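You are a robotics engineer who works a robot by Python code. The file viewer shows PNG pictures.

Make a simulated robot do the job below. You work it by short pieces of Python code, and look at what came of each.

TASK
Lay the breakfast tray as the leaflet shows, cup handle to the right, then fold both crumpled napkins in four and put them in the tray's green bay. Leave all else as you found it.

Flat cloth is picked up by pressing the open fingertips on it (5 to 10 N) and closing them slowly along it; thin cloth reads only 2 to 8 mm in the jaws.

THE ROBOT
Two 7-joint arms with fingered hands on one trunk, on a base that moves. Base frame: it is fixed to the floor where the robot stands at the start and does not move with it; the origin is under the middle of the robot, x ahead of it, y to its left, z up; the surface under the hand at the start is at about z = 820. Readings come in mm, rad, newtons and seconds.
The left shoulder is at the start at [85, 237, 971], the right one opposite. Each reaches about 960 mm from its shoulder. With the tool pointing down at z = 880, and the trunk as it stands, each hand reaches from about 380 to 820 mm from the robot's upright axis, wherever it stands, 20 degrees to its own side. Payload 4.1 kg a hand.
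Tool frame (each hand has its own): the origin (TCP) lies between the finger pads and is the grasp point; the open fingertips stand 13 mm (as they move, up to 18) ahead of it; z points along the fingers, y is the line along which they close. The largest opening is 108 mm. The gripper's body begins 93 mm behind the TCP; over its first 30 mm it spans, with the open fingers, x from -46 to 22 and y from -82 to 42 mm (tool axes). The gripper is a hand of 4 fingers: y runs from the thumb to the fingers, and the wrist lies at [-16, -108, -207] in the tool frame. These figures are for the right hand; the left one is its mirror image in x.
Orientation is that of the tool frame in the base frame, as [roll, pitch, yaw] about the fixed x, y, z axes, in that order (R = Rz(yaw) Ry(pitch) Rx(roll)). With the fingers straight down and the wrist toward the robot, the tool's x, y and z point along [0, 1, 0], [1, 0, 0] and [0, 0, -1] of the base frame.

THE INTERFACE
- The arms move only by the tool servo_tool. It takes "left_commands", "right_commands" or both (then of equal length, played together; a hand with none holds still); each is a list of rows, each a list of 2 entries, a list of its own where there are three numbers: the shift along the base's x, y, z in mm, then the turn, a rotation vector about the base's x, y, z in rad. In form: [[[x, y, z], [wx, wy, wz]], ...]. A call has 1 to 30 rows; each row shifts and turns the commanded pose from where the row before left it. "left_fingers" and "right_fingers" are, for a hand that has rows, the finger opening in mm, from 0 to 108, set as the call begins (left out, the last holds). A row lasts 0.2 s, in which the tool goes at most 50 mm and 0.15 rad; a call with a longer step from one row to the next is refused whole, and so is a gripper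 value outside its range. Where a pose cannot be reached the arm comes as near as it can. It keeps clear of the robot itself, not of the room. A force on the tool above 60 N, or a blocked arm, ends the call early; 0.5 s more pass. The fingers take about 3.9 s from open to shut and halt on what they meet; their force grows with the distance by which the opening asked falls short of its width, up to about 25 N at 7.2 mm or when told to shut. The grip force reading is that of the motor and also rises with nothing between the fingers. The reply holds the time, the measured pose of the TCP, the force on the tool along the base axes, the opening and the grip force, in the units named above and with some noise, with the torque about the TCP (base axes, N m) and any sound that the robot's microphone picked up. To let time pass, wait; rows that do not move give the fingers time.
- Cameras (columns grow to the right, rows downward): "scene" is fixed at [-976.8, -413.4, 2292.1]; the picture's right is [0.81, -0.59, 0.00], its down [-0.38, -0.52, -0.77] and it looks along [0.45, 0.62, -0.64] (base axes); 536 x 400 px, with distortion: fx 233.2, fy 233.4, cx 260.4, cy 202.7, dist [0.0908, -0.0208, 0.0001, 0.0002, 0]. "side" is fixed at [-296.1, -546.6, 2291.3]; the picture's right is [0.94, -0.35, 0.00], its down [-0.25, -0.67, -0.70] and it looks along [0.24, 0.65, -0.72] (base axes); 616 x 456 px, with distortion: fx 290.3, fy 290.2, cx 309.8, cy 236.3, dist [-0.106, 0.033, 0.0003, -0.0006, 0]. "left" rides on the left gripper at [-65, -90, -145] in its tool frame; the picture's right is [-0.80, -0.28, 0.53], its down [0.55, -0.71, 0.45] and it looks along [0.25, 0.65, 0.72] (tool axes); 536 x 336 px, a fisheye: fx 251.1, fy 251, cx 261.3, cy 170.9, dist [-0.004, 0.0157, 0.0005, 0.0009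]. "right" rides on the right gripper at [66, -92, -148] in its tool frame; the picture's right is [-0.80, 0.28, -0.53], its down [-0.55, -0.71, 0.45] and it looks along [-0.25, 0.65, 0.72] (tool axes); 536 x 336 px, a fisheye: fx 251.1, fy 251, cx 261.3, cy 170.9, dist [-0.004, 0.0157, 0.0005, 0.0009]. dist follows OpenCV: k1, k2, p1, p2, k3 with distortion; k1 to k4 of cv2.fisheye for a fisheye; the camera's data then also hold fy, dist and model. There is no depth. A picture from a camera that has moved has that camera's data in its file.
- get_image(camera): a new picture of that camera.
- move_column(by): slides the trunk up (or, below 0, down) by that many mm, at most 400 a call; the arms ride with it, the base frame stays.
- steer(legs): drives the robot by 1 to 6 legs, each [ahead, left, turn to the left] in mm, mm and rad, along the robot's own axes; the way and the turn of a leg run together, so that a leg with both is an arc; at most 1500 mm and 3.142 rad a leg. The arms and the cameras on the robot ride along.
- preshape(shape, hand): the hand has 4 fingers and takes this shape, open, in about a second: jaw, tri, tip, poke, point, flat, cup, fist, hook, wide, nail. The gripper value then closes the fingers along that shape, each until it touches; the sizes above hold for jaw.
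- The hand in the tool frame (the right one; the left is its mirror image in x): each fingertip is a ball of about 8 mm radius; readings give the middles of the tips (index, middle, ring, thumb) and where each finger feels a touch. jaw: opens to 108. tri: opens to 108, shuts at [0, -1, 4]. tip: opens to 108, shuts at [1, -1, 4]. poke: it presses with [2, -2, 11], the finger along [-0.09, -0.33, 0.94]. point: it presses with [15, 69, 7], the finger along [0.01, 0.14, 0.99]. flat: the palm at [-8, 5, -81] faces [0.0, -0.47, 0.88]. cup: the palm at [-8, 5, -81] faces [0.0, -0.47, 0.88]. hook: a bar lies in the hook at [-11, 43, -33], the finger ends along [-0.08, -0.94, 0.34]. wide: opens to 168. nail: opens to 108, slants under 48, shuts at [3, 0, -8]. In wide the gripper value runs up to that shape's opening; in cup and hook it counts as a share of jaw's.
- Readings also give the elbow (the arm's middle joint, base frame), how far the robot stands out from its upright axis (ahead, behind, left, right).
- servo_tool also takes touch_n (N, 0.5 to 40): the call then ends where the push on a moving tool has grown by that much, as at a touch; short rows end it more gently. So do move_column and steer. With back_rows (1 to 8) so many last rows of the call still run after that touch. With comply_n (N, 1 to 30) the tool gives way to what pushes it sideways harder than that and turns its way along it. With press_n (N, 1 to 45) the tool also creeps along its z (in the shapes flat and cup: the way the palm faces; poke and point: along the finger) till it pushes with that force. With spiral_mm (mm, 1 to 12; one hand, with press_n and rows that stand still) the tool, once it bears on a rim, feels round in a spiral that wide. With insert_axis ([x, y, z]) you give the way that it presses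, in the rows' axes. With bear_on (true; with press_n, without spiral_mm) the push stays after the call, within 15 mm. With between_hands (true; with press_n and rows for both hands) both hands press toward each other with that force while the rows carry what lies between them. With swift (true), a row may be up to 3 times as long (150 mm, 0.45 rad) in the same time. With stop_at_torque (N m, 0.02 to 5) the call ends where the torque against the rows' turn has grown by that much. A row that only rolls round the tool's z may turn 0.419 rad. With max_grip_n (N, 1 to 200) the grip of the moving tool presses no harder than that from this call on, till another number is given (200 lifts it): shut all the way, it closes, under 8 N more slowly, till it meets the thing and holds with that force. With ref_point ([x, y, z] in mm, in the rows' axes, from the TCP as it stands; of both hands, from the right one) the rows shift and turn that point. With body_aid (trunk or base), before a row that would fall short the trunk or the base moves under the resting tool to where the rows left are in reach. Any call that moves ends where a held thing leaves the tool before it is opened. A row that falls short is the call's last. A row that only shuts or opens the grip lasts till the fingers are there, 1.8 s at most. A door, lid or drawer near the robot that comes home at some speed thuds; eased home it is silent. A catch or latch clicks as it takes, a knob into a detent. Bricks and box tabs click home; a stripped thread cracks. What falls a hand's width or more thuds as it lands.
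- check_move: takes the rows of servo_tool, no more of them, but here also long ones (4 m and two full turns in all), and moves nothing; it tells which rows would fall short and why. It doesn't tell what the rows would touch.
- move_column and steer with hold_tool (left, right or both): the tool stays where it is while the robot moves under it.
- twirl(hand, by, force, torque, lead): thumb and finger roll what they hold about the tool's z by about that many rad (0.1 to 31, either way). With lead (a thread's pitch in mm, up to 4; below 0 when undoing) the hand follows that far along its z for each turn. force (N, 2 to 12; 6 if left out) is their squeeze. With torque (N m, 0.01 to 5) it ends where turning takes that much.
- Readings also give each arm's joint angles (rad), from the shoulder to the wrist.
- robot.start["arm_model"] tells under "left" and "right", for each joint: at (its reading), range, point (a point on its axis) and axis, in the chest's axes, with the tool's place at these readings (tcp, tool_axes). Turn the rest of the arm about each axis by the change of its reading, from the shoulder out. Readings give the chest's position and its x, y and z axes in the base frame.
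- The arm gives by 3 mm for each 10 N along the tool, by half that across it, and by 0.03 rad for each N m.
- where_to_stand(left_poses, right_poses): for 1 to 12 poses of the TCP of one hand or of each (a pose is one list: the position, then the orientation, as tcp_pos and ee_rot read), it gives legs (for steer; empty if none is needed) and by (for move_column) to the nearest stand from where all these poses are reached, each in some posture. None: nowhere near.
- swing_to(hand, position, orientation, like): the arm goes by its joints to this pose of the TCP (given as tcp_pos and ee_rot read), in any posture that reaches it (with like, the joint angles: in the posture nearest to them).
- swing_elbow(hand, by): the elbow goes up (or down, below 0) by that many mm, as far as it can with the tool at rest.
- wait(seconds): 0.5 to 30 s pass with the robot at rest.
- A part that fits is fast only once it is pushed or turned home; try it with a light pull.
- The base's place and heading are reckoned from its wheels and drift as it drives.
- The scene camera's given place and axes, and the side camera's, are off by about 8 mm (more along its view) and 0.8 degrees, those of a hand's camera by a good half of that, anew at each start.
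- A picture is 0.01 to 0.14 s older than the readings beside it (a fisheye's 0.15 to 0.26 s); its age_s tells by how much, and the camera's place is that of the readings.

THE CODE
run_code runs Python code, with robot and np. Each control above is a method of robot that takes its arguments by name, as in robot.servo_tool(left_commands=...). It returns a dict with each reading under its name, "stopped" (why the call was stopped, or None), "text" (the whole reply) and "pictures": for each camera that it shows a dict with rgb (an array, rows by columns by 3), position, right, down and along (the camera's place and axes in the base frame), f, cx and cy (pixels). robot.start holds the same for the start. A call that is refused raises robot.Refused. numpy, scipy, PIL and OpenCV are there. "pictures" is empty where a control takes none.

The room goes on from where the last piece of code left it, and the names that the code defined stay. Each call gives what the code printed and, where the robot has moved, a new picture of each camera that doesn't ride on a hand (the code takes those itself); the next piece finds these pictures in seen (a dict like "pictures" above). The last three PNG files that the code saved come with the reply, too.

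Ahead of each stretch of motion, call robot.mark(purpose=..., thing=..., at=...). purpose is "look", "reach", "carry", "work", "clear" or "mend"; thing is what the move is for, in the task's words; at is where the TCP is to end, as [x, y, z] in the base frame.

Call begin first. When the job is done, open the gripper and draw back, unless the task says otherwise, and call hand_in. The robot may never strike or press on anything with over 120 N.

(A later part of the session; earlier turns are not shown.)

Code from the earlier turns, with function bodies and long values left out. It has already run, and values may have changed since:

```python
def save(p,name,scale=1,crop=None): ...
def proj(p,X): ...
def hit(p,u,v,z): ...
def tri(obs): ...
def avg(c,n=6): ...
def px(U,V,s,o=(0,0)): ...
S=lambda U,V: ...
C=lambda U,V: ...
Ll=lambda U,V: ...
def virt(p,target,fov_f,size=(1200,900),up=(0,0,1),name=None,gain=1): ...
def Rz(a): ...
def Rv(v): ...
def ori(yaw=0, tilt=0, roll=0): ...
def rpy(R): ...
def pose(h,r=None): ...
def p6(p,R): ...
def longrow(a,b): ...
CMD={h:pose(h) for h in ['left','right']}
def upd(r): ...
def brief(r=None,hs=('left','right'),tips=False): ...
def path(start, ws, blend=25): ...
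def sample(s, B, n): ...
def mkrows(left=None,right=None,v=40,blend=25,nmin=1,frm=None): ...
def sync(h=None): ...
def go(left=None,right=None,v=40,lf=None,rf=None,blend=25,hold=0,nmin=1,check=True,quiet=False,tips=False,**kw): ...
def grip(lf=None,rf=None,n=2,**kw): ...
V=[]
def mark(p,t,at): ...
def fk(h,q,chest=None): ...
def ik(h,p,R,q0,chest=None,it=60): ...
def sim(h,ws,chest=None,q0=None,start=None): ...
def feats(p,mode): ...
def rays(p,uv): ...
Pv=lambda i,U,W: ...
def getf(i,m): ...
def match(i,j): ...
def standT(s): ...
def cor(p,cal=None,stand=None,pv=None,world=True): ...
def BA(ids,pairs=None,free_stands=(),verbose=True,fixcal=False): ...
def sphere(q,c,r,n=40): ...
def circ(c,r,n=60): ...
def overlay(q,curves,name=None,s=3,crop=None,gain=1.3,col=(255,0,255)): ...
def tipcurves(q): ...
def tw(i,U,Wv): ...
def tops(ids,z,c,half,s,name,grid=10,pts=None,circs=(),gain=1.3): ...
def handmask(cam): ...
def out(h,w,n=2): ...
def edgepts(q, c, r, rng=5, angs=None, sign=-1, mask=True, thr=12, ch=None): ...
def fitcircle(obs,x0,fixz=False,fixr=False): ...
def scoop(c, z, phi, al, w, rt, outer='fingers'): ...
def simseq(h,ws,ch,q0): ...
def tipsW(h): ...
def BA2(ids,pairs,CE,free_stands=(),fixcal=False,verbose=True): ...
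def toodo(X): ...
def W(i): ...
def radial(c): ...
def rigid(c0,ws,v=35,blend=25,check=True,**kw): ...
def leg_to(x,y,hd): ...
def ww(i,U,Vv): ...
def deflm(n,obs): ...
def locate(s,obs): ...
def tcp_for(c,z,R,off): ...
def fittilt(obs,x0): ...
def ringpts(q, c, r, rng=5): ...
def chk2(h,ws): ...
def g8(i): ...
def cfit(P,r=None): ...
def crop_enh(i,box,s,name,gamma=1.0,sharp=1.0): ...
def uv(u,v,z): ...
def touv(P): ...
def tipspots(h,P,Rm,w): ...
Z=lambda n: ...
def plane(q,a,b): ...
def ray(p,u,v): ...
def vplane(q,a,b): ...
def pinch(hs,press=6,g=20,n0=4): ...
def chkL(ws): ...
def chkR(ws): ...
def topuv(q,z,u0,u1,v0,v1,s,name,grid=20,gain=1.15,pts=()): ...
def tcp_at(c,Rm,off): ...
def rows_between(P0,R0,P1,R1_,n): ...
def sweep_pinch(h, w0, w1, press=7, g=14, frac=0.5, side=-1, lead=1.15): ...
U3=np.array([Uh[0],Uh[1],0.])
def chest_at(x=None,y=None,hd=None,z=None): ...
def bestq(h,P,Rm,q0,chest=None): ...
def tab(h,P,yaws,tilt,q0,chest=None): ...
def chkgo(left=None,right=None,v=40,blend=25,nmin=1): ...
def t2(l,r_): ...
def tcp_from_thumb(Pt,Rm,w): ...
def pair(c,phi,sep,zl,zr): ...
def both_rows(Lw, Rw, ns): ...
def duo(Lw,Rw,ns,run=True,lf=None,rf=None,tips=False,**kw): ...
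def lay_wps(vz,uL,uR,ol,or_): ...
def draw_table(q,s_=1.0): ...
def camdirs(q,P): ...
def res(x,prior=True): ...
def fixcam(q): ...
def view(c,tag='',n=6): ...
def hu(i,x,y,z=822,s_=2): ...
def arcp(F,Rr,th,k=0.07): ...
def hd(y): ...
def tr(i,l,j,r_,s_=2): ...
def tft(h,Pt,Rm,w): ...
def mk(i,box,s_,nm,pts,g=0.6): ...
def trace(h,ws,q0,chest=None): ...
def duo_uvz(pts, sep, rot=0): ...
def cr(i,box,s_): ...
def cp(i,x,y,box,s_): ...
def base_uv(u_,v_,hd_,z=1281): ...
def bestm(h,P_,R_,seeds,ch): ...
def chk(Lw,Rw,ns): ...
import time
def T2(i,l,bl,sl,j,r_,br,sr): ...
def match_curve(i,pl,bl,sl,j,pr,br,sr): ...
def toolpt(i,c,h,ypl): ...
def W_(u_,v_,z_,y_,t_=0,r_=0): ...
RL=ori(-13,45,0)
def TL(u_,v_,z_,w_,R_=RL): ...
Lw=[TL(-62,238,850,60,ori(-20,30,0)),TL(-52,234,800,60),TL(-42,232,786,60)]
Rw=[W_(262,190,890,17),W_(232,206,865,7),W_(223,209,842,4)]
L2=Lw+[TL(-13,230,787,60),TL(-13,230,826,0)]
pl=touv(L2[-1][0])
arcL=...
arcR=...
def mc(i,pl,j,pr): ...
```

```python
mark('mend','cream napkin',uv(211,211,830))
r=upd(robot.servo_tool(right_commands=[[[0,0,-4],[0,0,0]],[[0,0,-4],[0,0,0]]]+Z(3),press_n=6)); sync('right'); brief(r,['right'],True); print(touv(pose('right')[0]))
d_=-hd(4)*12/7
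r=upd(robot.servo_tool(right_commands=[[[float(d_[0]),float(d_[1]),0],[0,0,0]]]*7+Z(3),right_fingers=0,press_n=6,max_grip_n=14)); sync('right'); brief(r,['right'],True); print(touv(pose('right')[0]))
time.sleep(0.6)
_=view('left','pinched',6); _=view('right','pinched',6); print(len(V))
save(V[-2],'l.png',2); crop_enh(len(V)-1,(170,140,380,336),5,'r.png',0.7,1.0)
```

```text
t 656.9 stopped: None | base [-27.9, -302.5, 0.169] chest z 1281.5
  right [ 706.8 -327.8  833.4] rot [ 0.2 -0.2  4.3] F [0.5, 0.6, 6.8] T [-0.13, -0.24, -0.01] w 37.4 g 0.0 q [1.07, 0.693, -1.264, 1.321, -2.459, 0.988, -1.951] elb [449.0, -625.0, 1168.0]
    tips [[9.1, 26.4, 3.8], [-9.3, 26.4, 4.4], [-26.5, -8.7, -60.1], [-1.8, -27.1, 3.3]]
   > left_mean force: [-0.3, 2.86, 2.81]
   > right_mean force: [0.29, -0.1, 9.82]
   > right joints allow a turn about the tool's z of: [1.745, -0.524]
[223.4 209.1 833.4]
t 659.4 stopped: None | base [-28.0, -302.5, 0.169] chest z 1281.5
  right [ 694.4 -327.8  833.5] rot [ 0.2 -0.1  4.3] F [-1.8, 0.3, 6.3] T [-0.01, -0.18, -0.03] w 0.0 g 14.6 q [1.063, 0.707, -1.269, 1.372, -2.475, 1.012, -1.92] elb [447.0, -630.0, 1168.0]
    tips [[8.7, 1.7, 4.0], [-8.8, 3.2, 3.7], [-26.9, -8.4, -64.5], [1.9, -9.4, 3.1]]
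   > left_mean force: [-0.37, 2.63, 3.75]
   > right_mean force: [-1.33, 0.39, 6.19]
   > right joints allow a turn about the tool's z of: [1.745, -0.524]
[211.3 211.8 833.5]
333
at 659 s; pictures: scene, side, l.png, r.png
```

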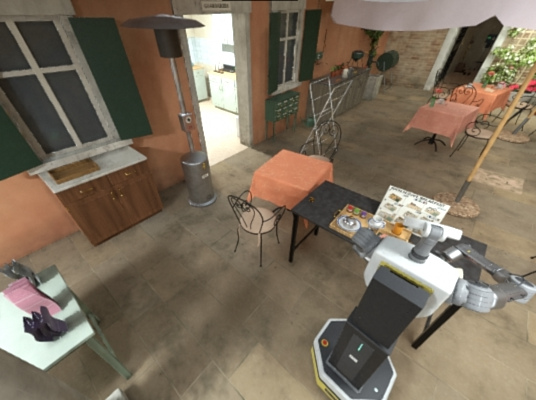

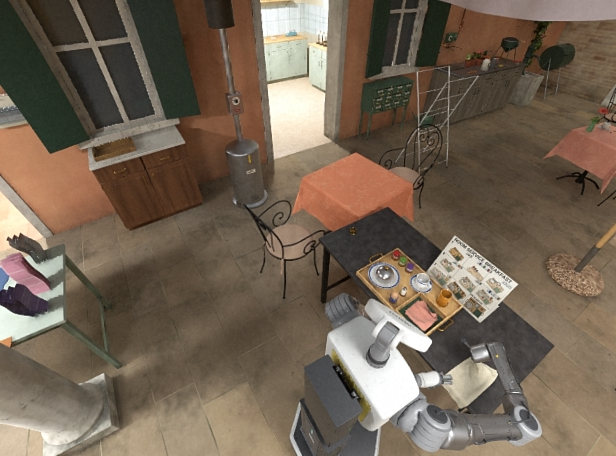

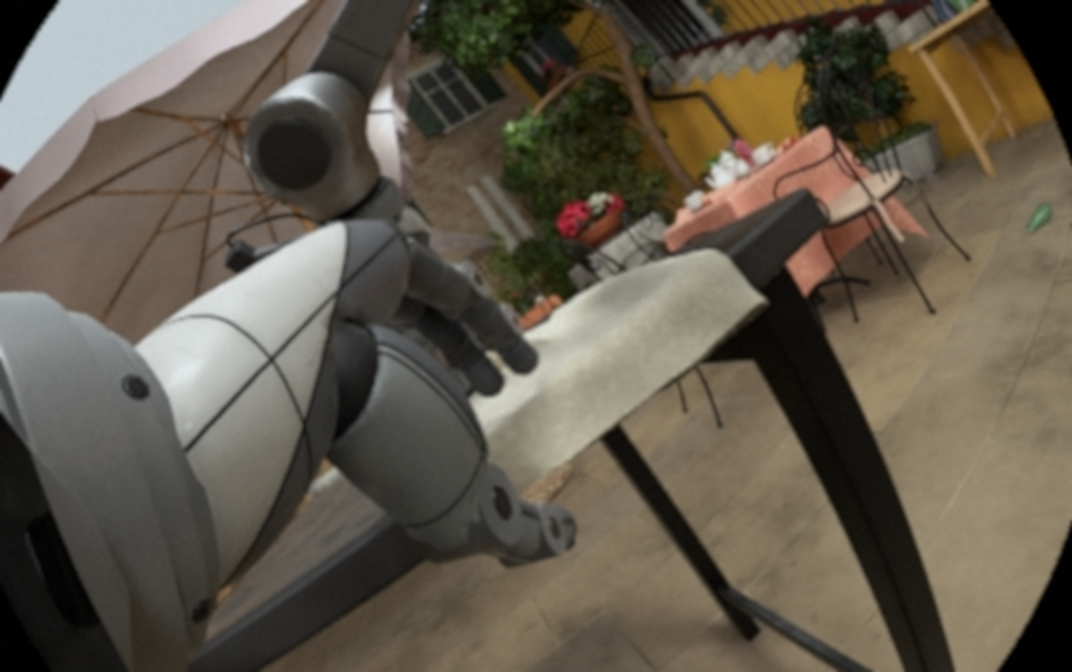

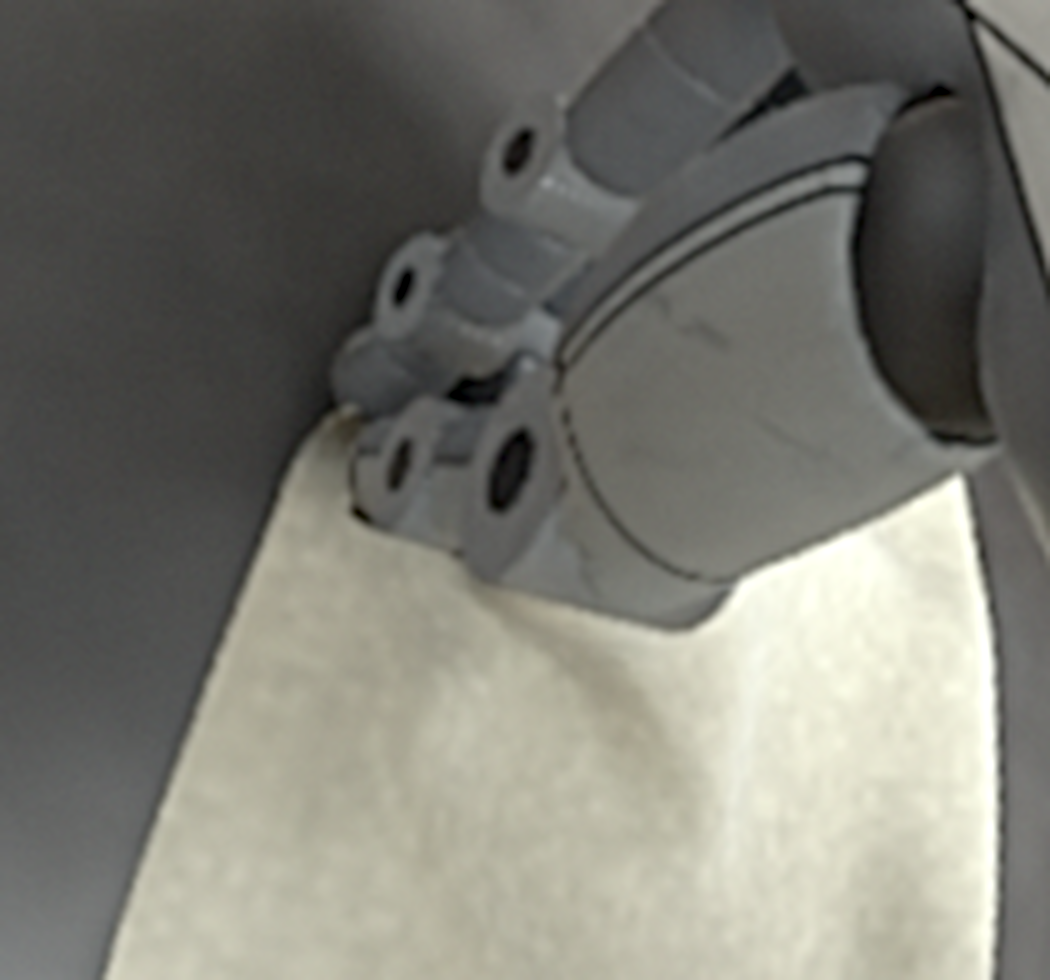

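```python
Lw=[TL(-36,231,781,72),TL(-11.5,230,782,72)]
pr=touv(CMD['right'][0])
Rw=[W_(pr[0],pr[1]-1,842,4),W_(pr[0],pr[1]-4,852,4)]
mark('mend','cream napkin',Lw[-1][0])
r=duo(Lw,Rw,[3,4],lf=72,tips=True)
time.sleep(0.7)
_=view('left','under',6); _=view('right','under',6); _=view('side','under',8); print(len(V))
crop_enh(len(V)-3,(150,130,400,336),4,'l.png',0.8,1.0); crop_enh(len(V)-2,(170,140,380,336),5,'r.png',0.7,1.0); crop_enh(len(V)-1,(420,320,520,420),9,'s.png',0.8,True)
for h in ('left','right'): print(h,[touv(t_) for t_ in tipsW(h)])
```

```text
t 661.5 stopped: None | base [-28.0, -302.5, 0.169] chest z 1281.1
  left [ 500.3 -367.   815.9] rot [ -0.  -44.9 -13.1] F [-1.3, 2.1, 1.8] T [-0.02, 0.29, -0.19] w 72.8 g 0.1 q [0.696, 0.22, -1.737, 1.466, -0.888, -1.264, 1.974] elb [248.0, 15.0, 987.0]
    tips [[-10.4, 44.1, 4.3], [9.2, 43.1, 3.4], [27.5, -6.7, -59.5], [4.4, -43.9, 3.7]]
  right [ 694.9 -332.5  848.4] rot [-0.2  0.3  3.8] F [-1.9, 1.3, 0.1] T [-0.27, -0.12, -0.08] w 0.0 g 14.8 q [1.082, 0.731, -1.265, 1.401, -2.45, 1.044, -1.922] elb [449.0, -636.0, 1178.0]
    tips [[8.7, 1.7, 4.0], [-8.8, 3.2, 3.7], [-27.5, -4.8, -70.3], [1.9, -9.4, 3.1]]
   > left joints allow a turn about the tool's z of: [2.793, -1.047]
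   > right joints allow a turn about the tool's z of: [1.92, -0.524]
  uv left [ 13.3 215.2 815.9] err [-0.2  0.3  0.7]
  uv right [210.8 207.1 848.4] err [-0.3 -0.8 -3.6]
336
left [array([ 39.8, 191. , 844. ]), array([ 47. , 209.3, 843.9]), array([-17. , 260.1, 853.3]), array([-10.5, 231.4, 782.3])]
right [array([213.7, 215.4, 844.4]), array([212.6, 197.9, 844.7]), array([202.4, 180.8, 918.8]), array([201.8, 210.3, 845.3])]
at 661 s; pictures: scene, side, l.png, r.png, s.png
```

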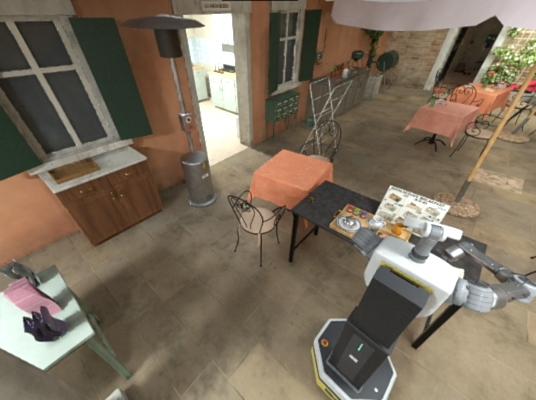

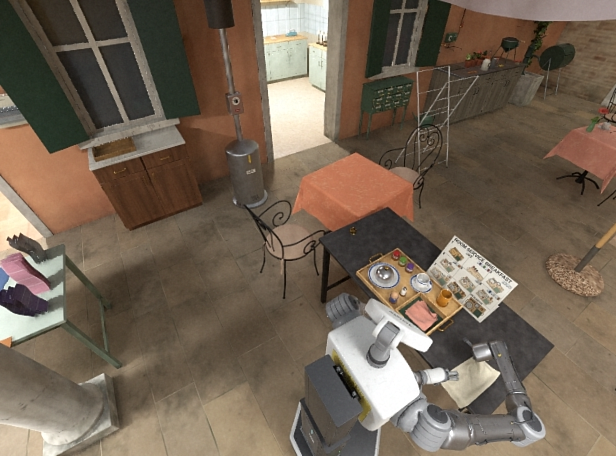

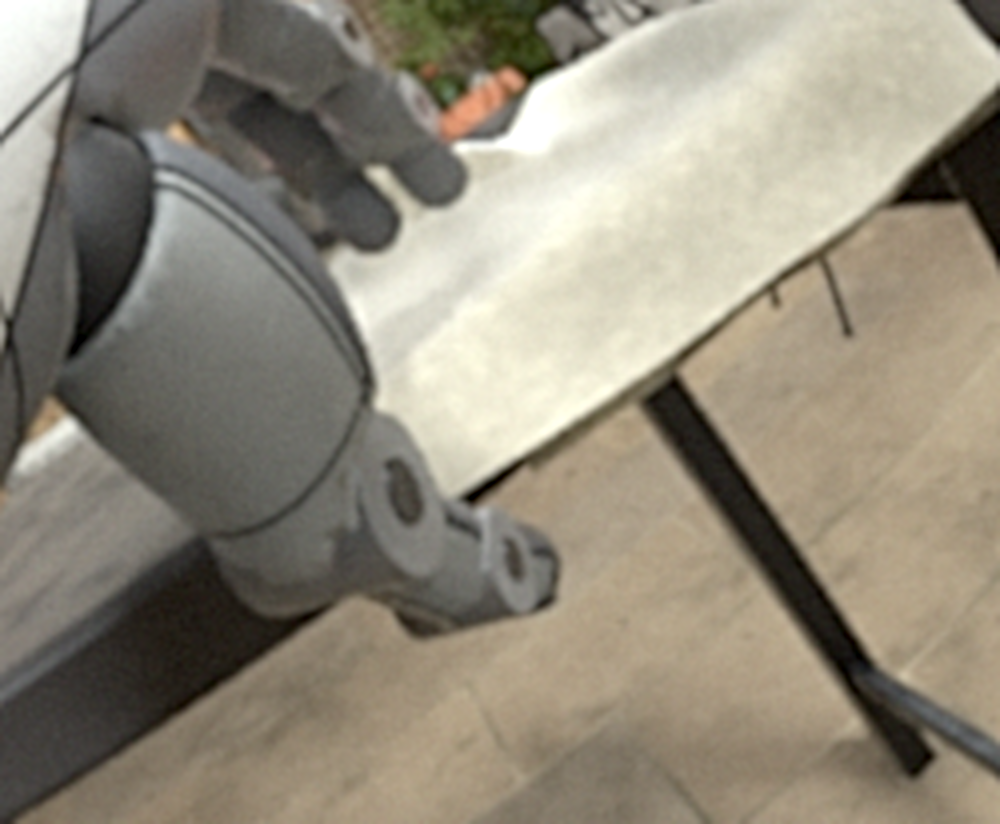

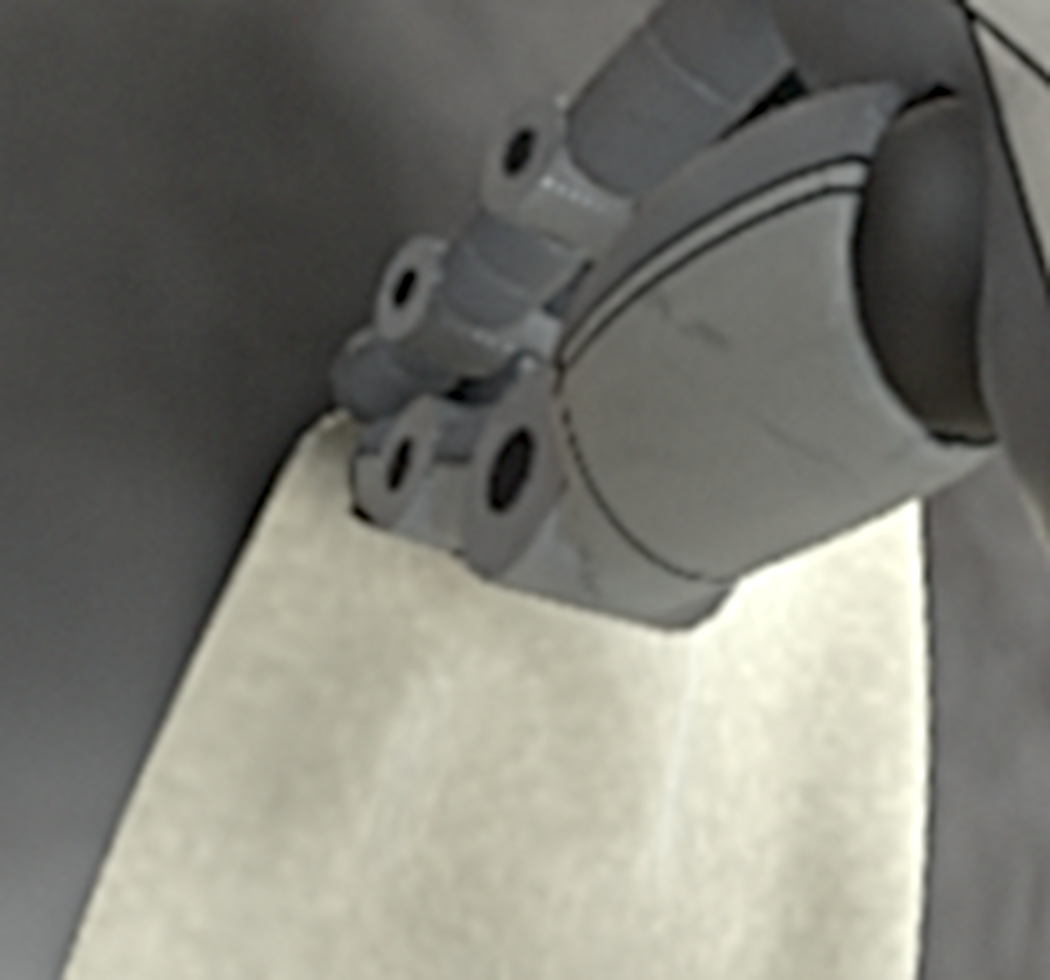

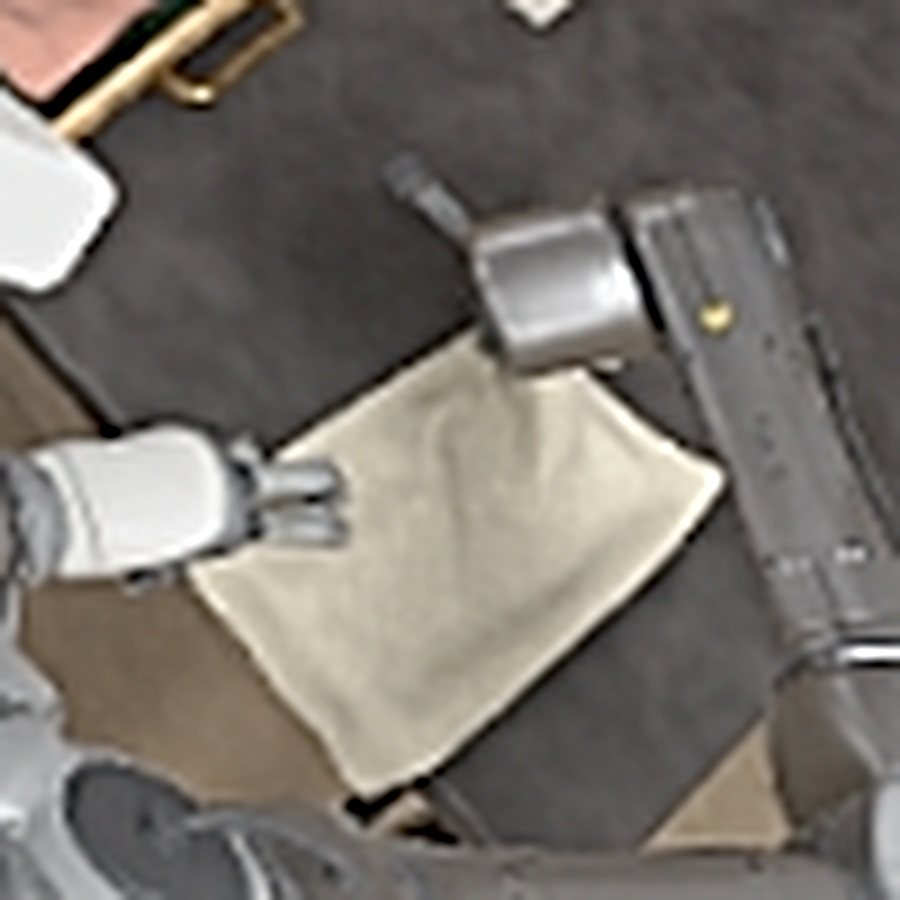

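```python
def on_u(c,u_):
    q_,x_,y_=c; d_=ray(q_,x_,y_); o_=q_['position']; s_=(u_-touv(o_)[0])/(d_@U3); return touv(o_+s_*d_)
print('lower corner',[on_u(cp(333,530,467,(150,130),4),u_) for u_ in (-5,-12,-20)])
Lw=[TL(-11.5,230,806,48),TL(-13,230,823,22)]
mark('mend','cream napkin',Lw[-1][0])
r=duo(Lw,None,[4,5],lf=22,tips=True)
time.sleep(0.7)
_=view('left','raised',6); print(len(V))
crop_enh(len(V)-1,(150,130,400,336),4,'l.png',0.8,1.0)
print([touv(t_) for t_ in tipsW('left')])
```

```text
lower corner [array([ -5. , 219.1, 793.3]), array([-12. , 219.7, 795.8]), array([-20. , 220.4, 798.8])]
t 663.8 stopped: None | base [-27.9, -302.5, 0.169] chest z 1281.1
  left [ 479.4 -361.4  836.3] rot [ -0.  -44.9 -13.1] F [-0.1, 1.6, 1.8] T [0.11, 0.34, -0.23] w 23.1 g 0.2 q [0.675, 0.255, -1.73, 1.581, -0.894, -1.311, 1.899] elb [240.0, 28.0, 985.0]
    tips [[-8.1, 16.9, 4.6], [9.0, 15.9, 2.9], [26.7, -8.0, -61.3], [0.2, -17.2, 2.1]]
   > left joints allow a turn about the tool's z of: [2.618, -1.047]
  uv left [ -5.9 225.1 836.3] err [-0.3  0.   0.2]
337
[array([  4.3, 211.3, 845. ]), array([ 10. , 227.5, 845.5]), array([-38.6, 270.3, 874.1]), array([-15.5, 229.9, 822.7])]
at 664 s; pictures: scene, side, l.png
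```

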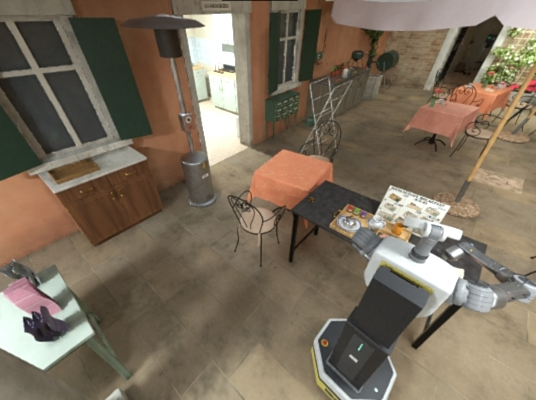

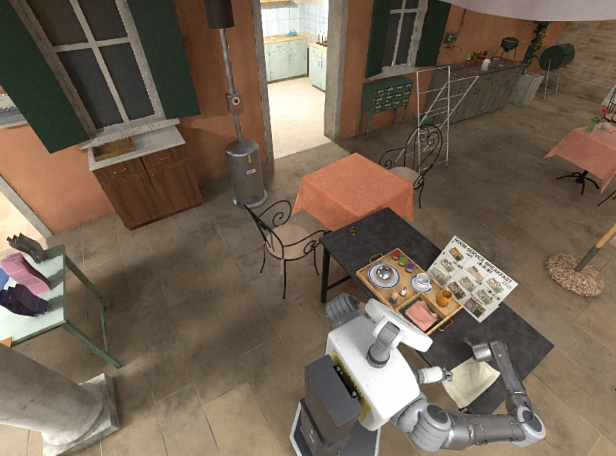

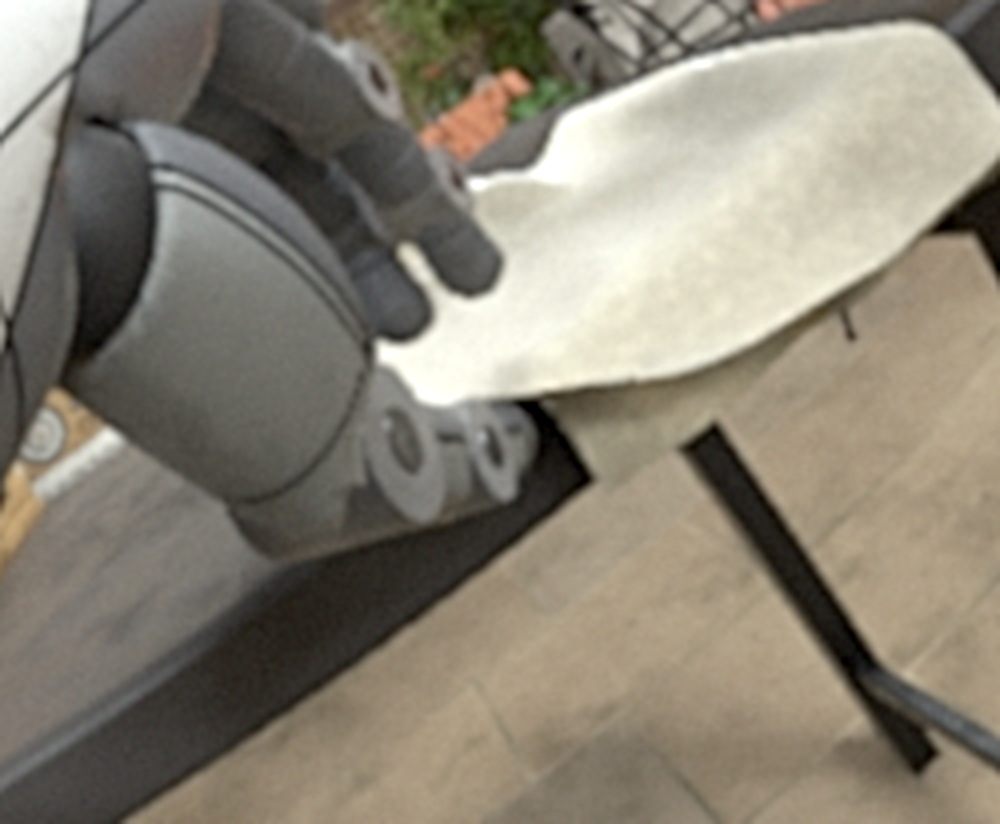

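```python
Lw=[TL(-13,230,827,0),TL(-13,230,827,0)]
mark('mend','cream napkin',Lw[-1][0])
r=duo(Lw,None,[5,3],lf=0,tips=True,max_grip_n=14)
time.sleep(0.7)
_=view('left','closed',6); print(len(V))
crop_enh(len(V)-1,(150,130,400,336),4,'l.png',0.8,1.0)
print([touv(t_) for t_ in tipsW('left')])
print('lower corner',T2(333,(530,467),(150,130),4,336,(597,487),(150,130),4))
```

```text
t 666.2 stopped: None | base [-27.9, -302.5, 0.169] chest z 1281.6
  left [ 472.1 -357.9  832.8] rot [ -0.  -44.9 -13.1] F [0.9, 2.1, 3.0] T [0.14, 0.49, -0.28] w 0.0 g 14.2 q [0.674, 0.262, -1.751, 1.588, -0.901, -1.326, 1.911] elb [239.0, 31.0, 985.0]
    tips [[-9.3, 4.1, 5.0], [11.0, 1.1, 4.8], [26.8, -7.6, -63.8], [-0.7, -8.2, 4.6]]
   > left_mean force: [0.49, 1.98, 2.71]
   > right_mean force: [-2.22, 1.47, -0.16]
   > left joints allow a turn about the tool's z of: [2.618, -1.047]
  uv left [-12.3 230.1 832.8] err [-0.3  0.5  0.5]
338
[array([-10.5, 218.9, 832.2]), array([ -3.8, 238.2, 830.2]), array([-46.2, 276. , 872.6]), array([-14.9, 230.6, 823.8])]
lower corner (array([-6.000e-01,  2.186e+02,  7.918e+02]), 0.3)
at 667 s; pictures: scene, side, l.png
```

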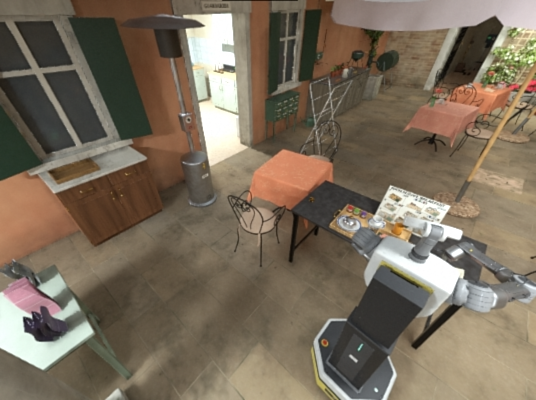

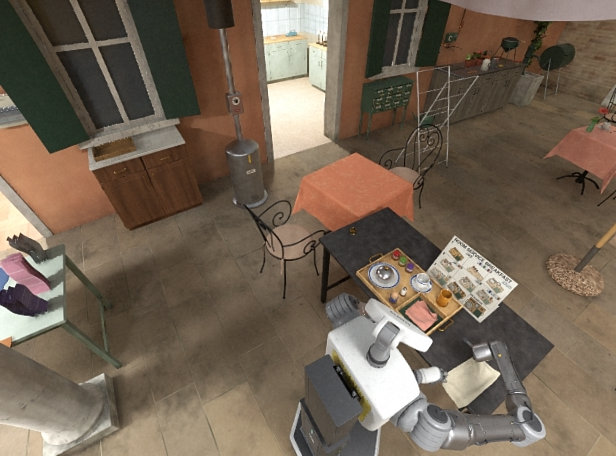

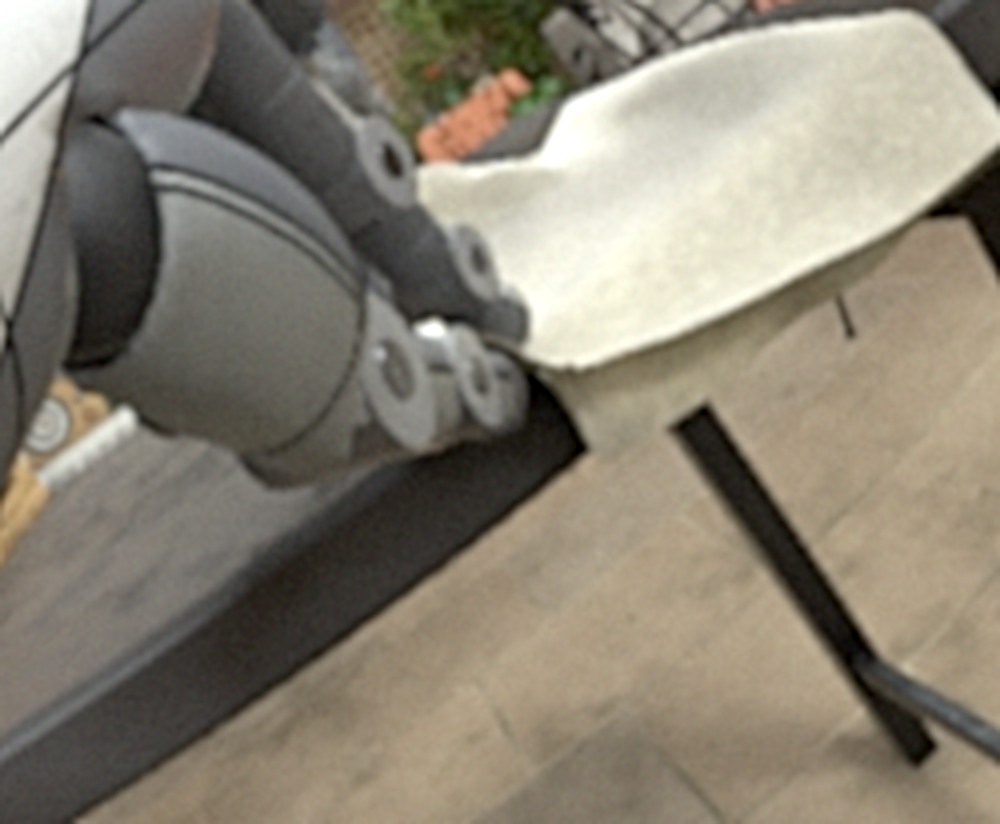

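```python
aL=[(208,888),(158,938),(98,954),(58,944)]; aR=[(186,890),(134,934),(73,948),(34,938)]
Lw=[W_(-11-0.09*(230-v_),v_,z_,-13-2*(k+1),45-3*(k+1)) for k,(v_,z_) in enumerate(aL)]
Rw=[W_(209.5-0.09*(207-v_),v_,z_,4) for v_,z_ in aR]
duo(Lw,Rw,[4,3,3,4],run=False)
mark('mend','cream napkin',Rw[-1][0])
r=duo(Lw,Rw,[4,3,3,4])
time.sleep(1.0)
_=view('left','turn',6); _=view('right','turn',6); _=view('side','turn',8); print(len(V))
save(V[-3],'l.png',2); save(V[-2],'r.png',2); crop_enh(len(V)-1,(420,320,520,420),9,'s.png',0.8,True)
```

```text
n 14 {'left': (np.float64(28.9), np.float64(0.023)), 'right': (np.float64(28.1), np.float64(0.0))} sep [225, 224, 223, 222, 221, 221, 221, 221, 221, 221, 221, 221, 221, 221, 221]
every row is in reach
t 670.1 stopped: None | base [-28.0, -302.5, 0.169] chest z 1281.5
  left [ 495.2 -529.3  943.7] rot [ -0.2 -33.  -20.8] F [0.6, 2.4, 2.1] T [0.03, 0.32, -0.12] w 0.0 g 14.4 q [1.007, -0.059, -1.644, 1.597, -0.309, -1.367, 1.653] elb [327.0, -104.0, 1064.0]
  right [ 715.9 -506.   934.5] rot [-0.2  0.3  3.8] F [-3.6, 0.8, -1.8] T [0.07, -0.51, 0.01] w 0.0 g 13.6 q [1.073, 1.14, -1.223, 1.518, -2.169, 0.897, -2.208] elb [396.0, -762.0, 1253.0]
   > left joints allow a turn about the tool's z of: [2.094, -0.524]
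   > right joints allow a turn about the tool's z of: [2.618, -0.349]
  uv left [-26.5  57.7 943.7] err [ 0.  -0.3 -0.3]
  uv right [194.   33.1 934.5] err [ 0.3 -0.9 -3.5]
341
at 670 s; pictures: scene, side, l.png, r.png, s.png
```

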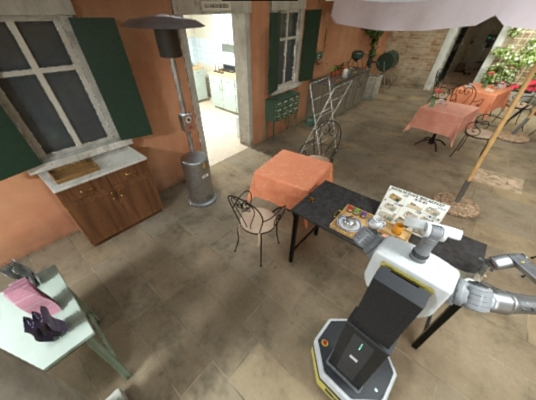

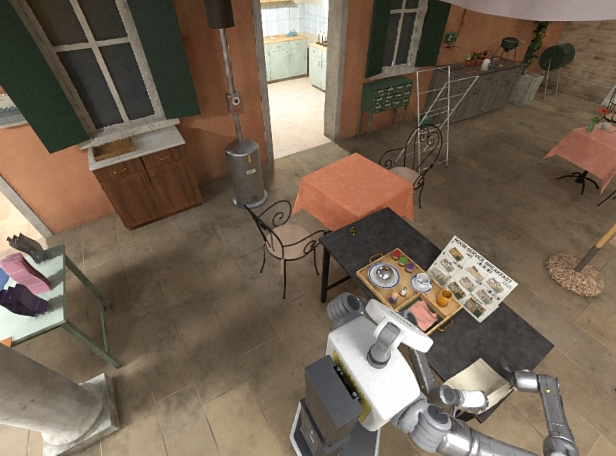

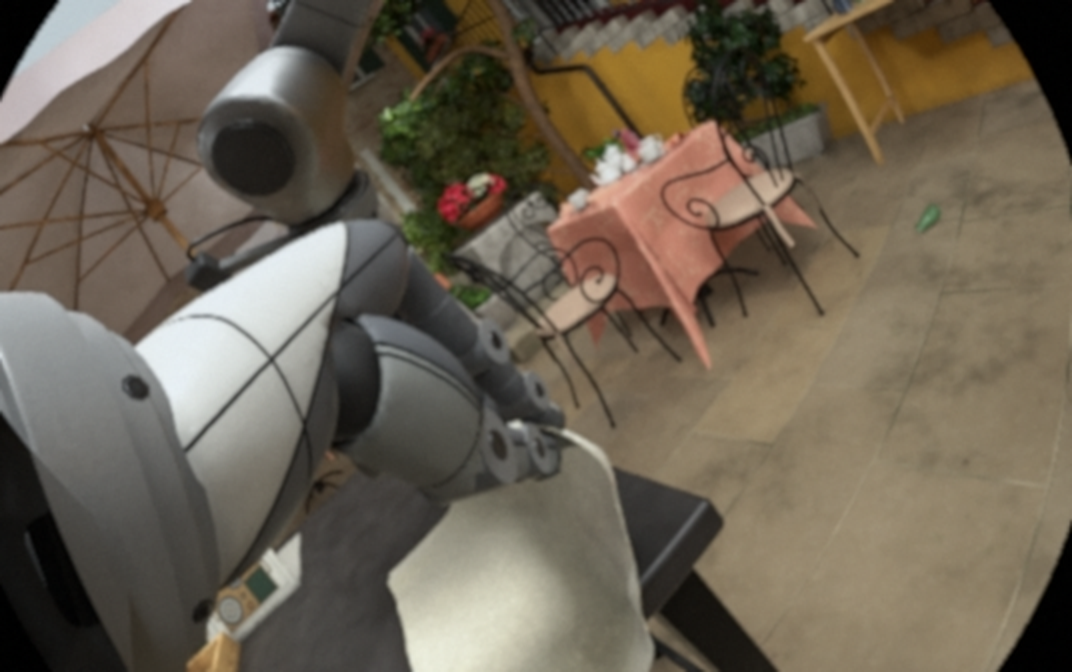

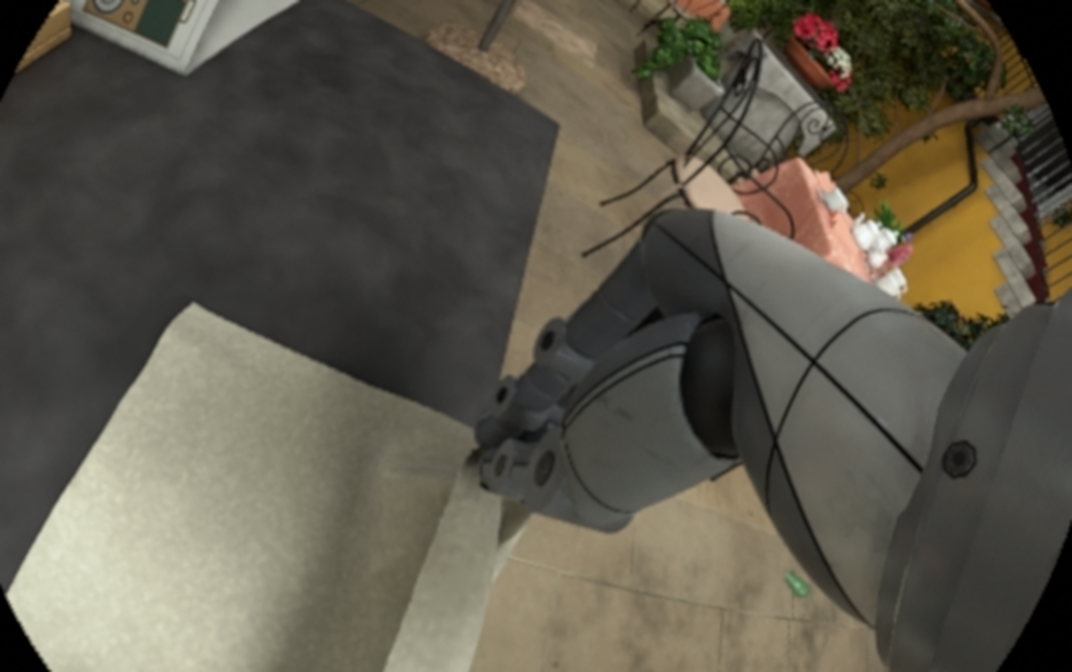

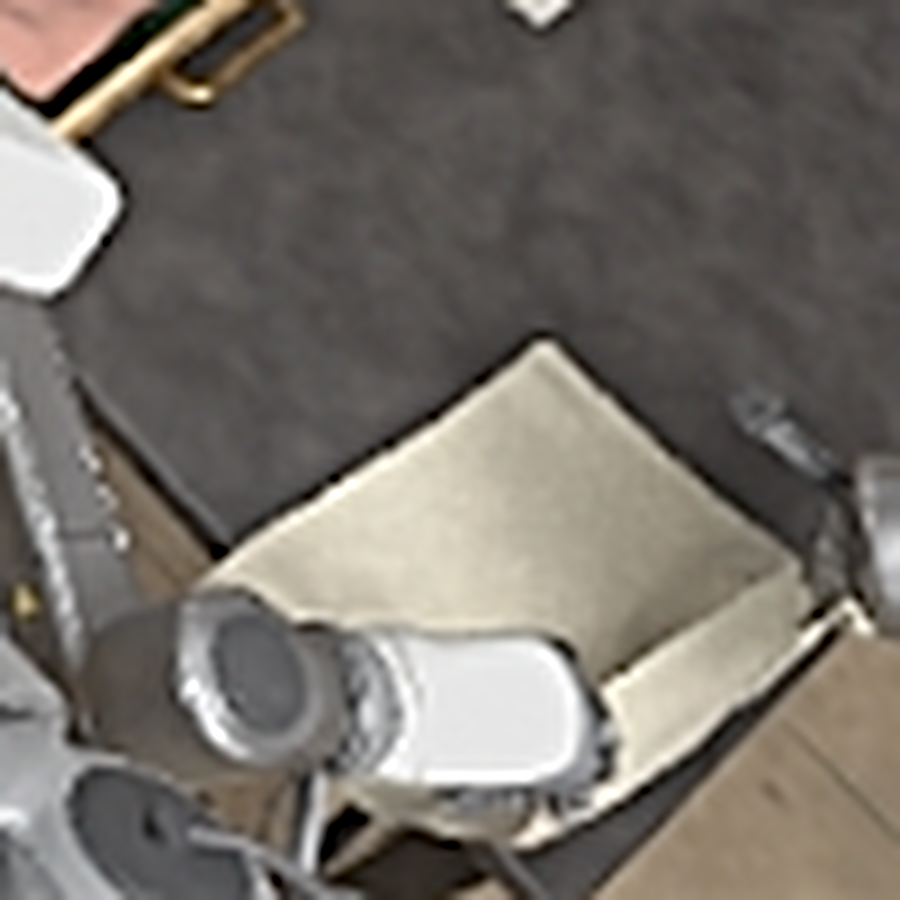

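```python
print('far corner',tr(338,(388,578),339,(192,303)),hu(339,192,303,823))
print('hem R',[hu(339,*p,823) for p in [(168,327),(120,402),(60,497),(8,595)]])
print('hem L',[hu(338,*p,823) for p in [(398,610),(412,668)]])
print('far side',[hu(339,*p,823) for p in [(260,333),(340,370),(420,404),(470,428)]])
print('table side',[hu(339,*p,820) for p in [(558,125),(512,325)]])
for nm,p in [('far',(542,337)),('hem at edge',(228,555)),('hem',(380,462))]:
    c=cp(340,*p,(420,320),9); print(nm,np.round(touv(hit(c[0],c[1],c[2],822)),1))
for p in [(460,470),(420,575),(385,668),(500,497),(497,560),(470,668)]:
    print(p,[hu(339,*p,z) for z in (925,931)])
```

```text
far corner (array([246.5, 195.5, 817.8]), np.float64(1.5)) [243.8 191.7 823. ]
hem R [array([224.1, 196. , 823. ]), array([174.8, 197.8, 823. ]), array([118.2, 203.6, 823. ]), array([ 64.3, 208.8, 823. ])]
hem L [array([175.1, 197.6, 823. ]), array([ 96.7, 205.1, 823. ])]
far side [array([247. , 147.8, 823. ]), array([248.6,  97. , 823. ]), array([250.6,  45.7, 823. ]), array([249.6,  11.3, 823. ])]
table side [array([6.452e+02, 3.000e-01, 8.200e+02]), array([341. ,  -1.7, 820. ])]
far [242.6 193.8 822. ]
hem at edge [ -7.4 220.1 822. ]
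hem [104.  203.6 822. ]
(460, 470) [array([179.6,  50.1, 925. ]), array([177.2,  52.4, 931. ])]
(420, 575) [array([139.4,  55. , 925. ]), array([138.5,  57.1, 931. ])]
(385, 668) [array([106.8,  59. , 925. ]), array([107.1,  60.9, 931. ])]
(500, 497) [array([175.4,  32.5, 925. ]), array([173.1,  35.5, 931. ])]
(497, 560) [array([152.3,  28.8, 925. ]), array([150.9,  31.9, 931. ])]
(470, 668) [array([112.8,  30.8, 925. ]), array([112.9,  33.9, 931. ])]
at 670 s; pictures: none, as the robot has not moved
```

```python
arc=[(12,951),(52,938),(92,907),(116,874),(127,843)]
Lw=[W_(-13-0.09*(127-dv),78.5+dv,z_,-20+1.2*k,34+1.5*k) for k,(dv,z_) in enumerate(arc)]
Rw=[W_(207.5-0.09*(127-dv),55+dv,z_+2,4) for dv,z_ in arc]
duo(Lw,Rw,[3,3,3,3,4],run=False)
mark('mend','cream napkin',Rw[-1][0])
r=duo(Lw,Rw,[3,3,3,3,4])
time.sleep(1.0)
_=view('left','refold',6); _=view('right','refold',6); _=view('side','refold',8); print(len(V))
save(V[-3],'l.png',2); save(V[-2],'r.png',2); crop_enh(len(V)-1,(420,320,520,420),9,'s.png',0.8,True)
```

```text
n 16 {'left': (np.float64(19.6), np.float64(0.012)), 'right': (np.float64(19.6), np.float64(0.0))} sep [221, 221, 221, 221, 221, 221, 221, 221, 221, 221, 221, 221, 221, 221, 221, 221, 221]
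every row is in reach
t 673.9 stopped: None | base [-27.9, -302.5, 0.169] chest z 1281.1
  left [ 476.7 -382.5  843. ] rot [  0.3 -39.9 -15.3] F [2.1, 3.1, 2.5] T [0.05, 0.48, -0.39] w 0.0 g 14.0 q [0.833, 0.218, -1.847, 1.646, -0.675, -1.389, 1.923] elb [287.0, 12.0, 1020.0]
  right [ 696.8 -358.4  841.5] rot [-0.4  0.   3.8] F [-1.4, 0.8, -0.2] T [-0.12, -0.09, 0.02] w 0.0 g 13.9 q [1.063, 0.777, -1.274, 1.415, -2.45, 1.007, -1.932] elb [443.0, -654.0, 1179.0]
   > left joints allow a turn about the tool's z of: [2.967, -1.222]
   > right joints allow a turn about the tool's z of: [1.92, -0.524]
  uv left [-13.1 205.1 843. ] err [ 0.  -0.4  0. ]
  uv right [207.1 181.4 841.5] err [-0.3 -0.7 -3.5]
344
at 674 s; pictures: scene, side, l.png, r.png, s.png
```

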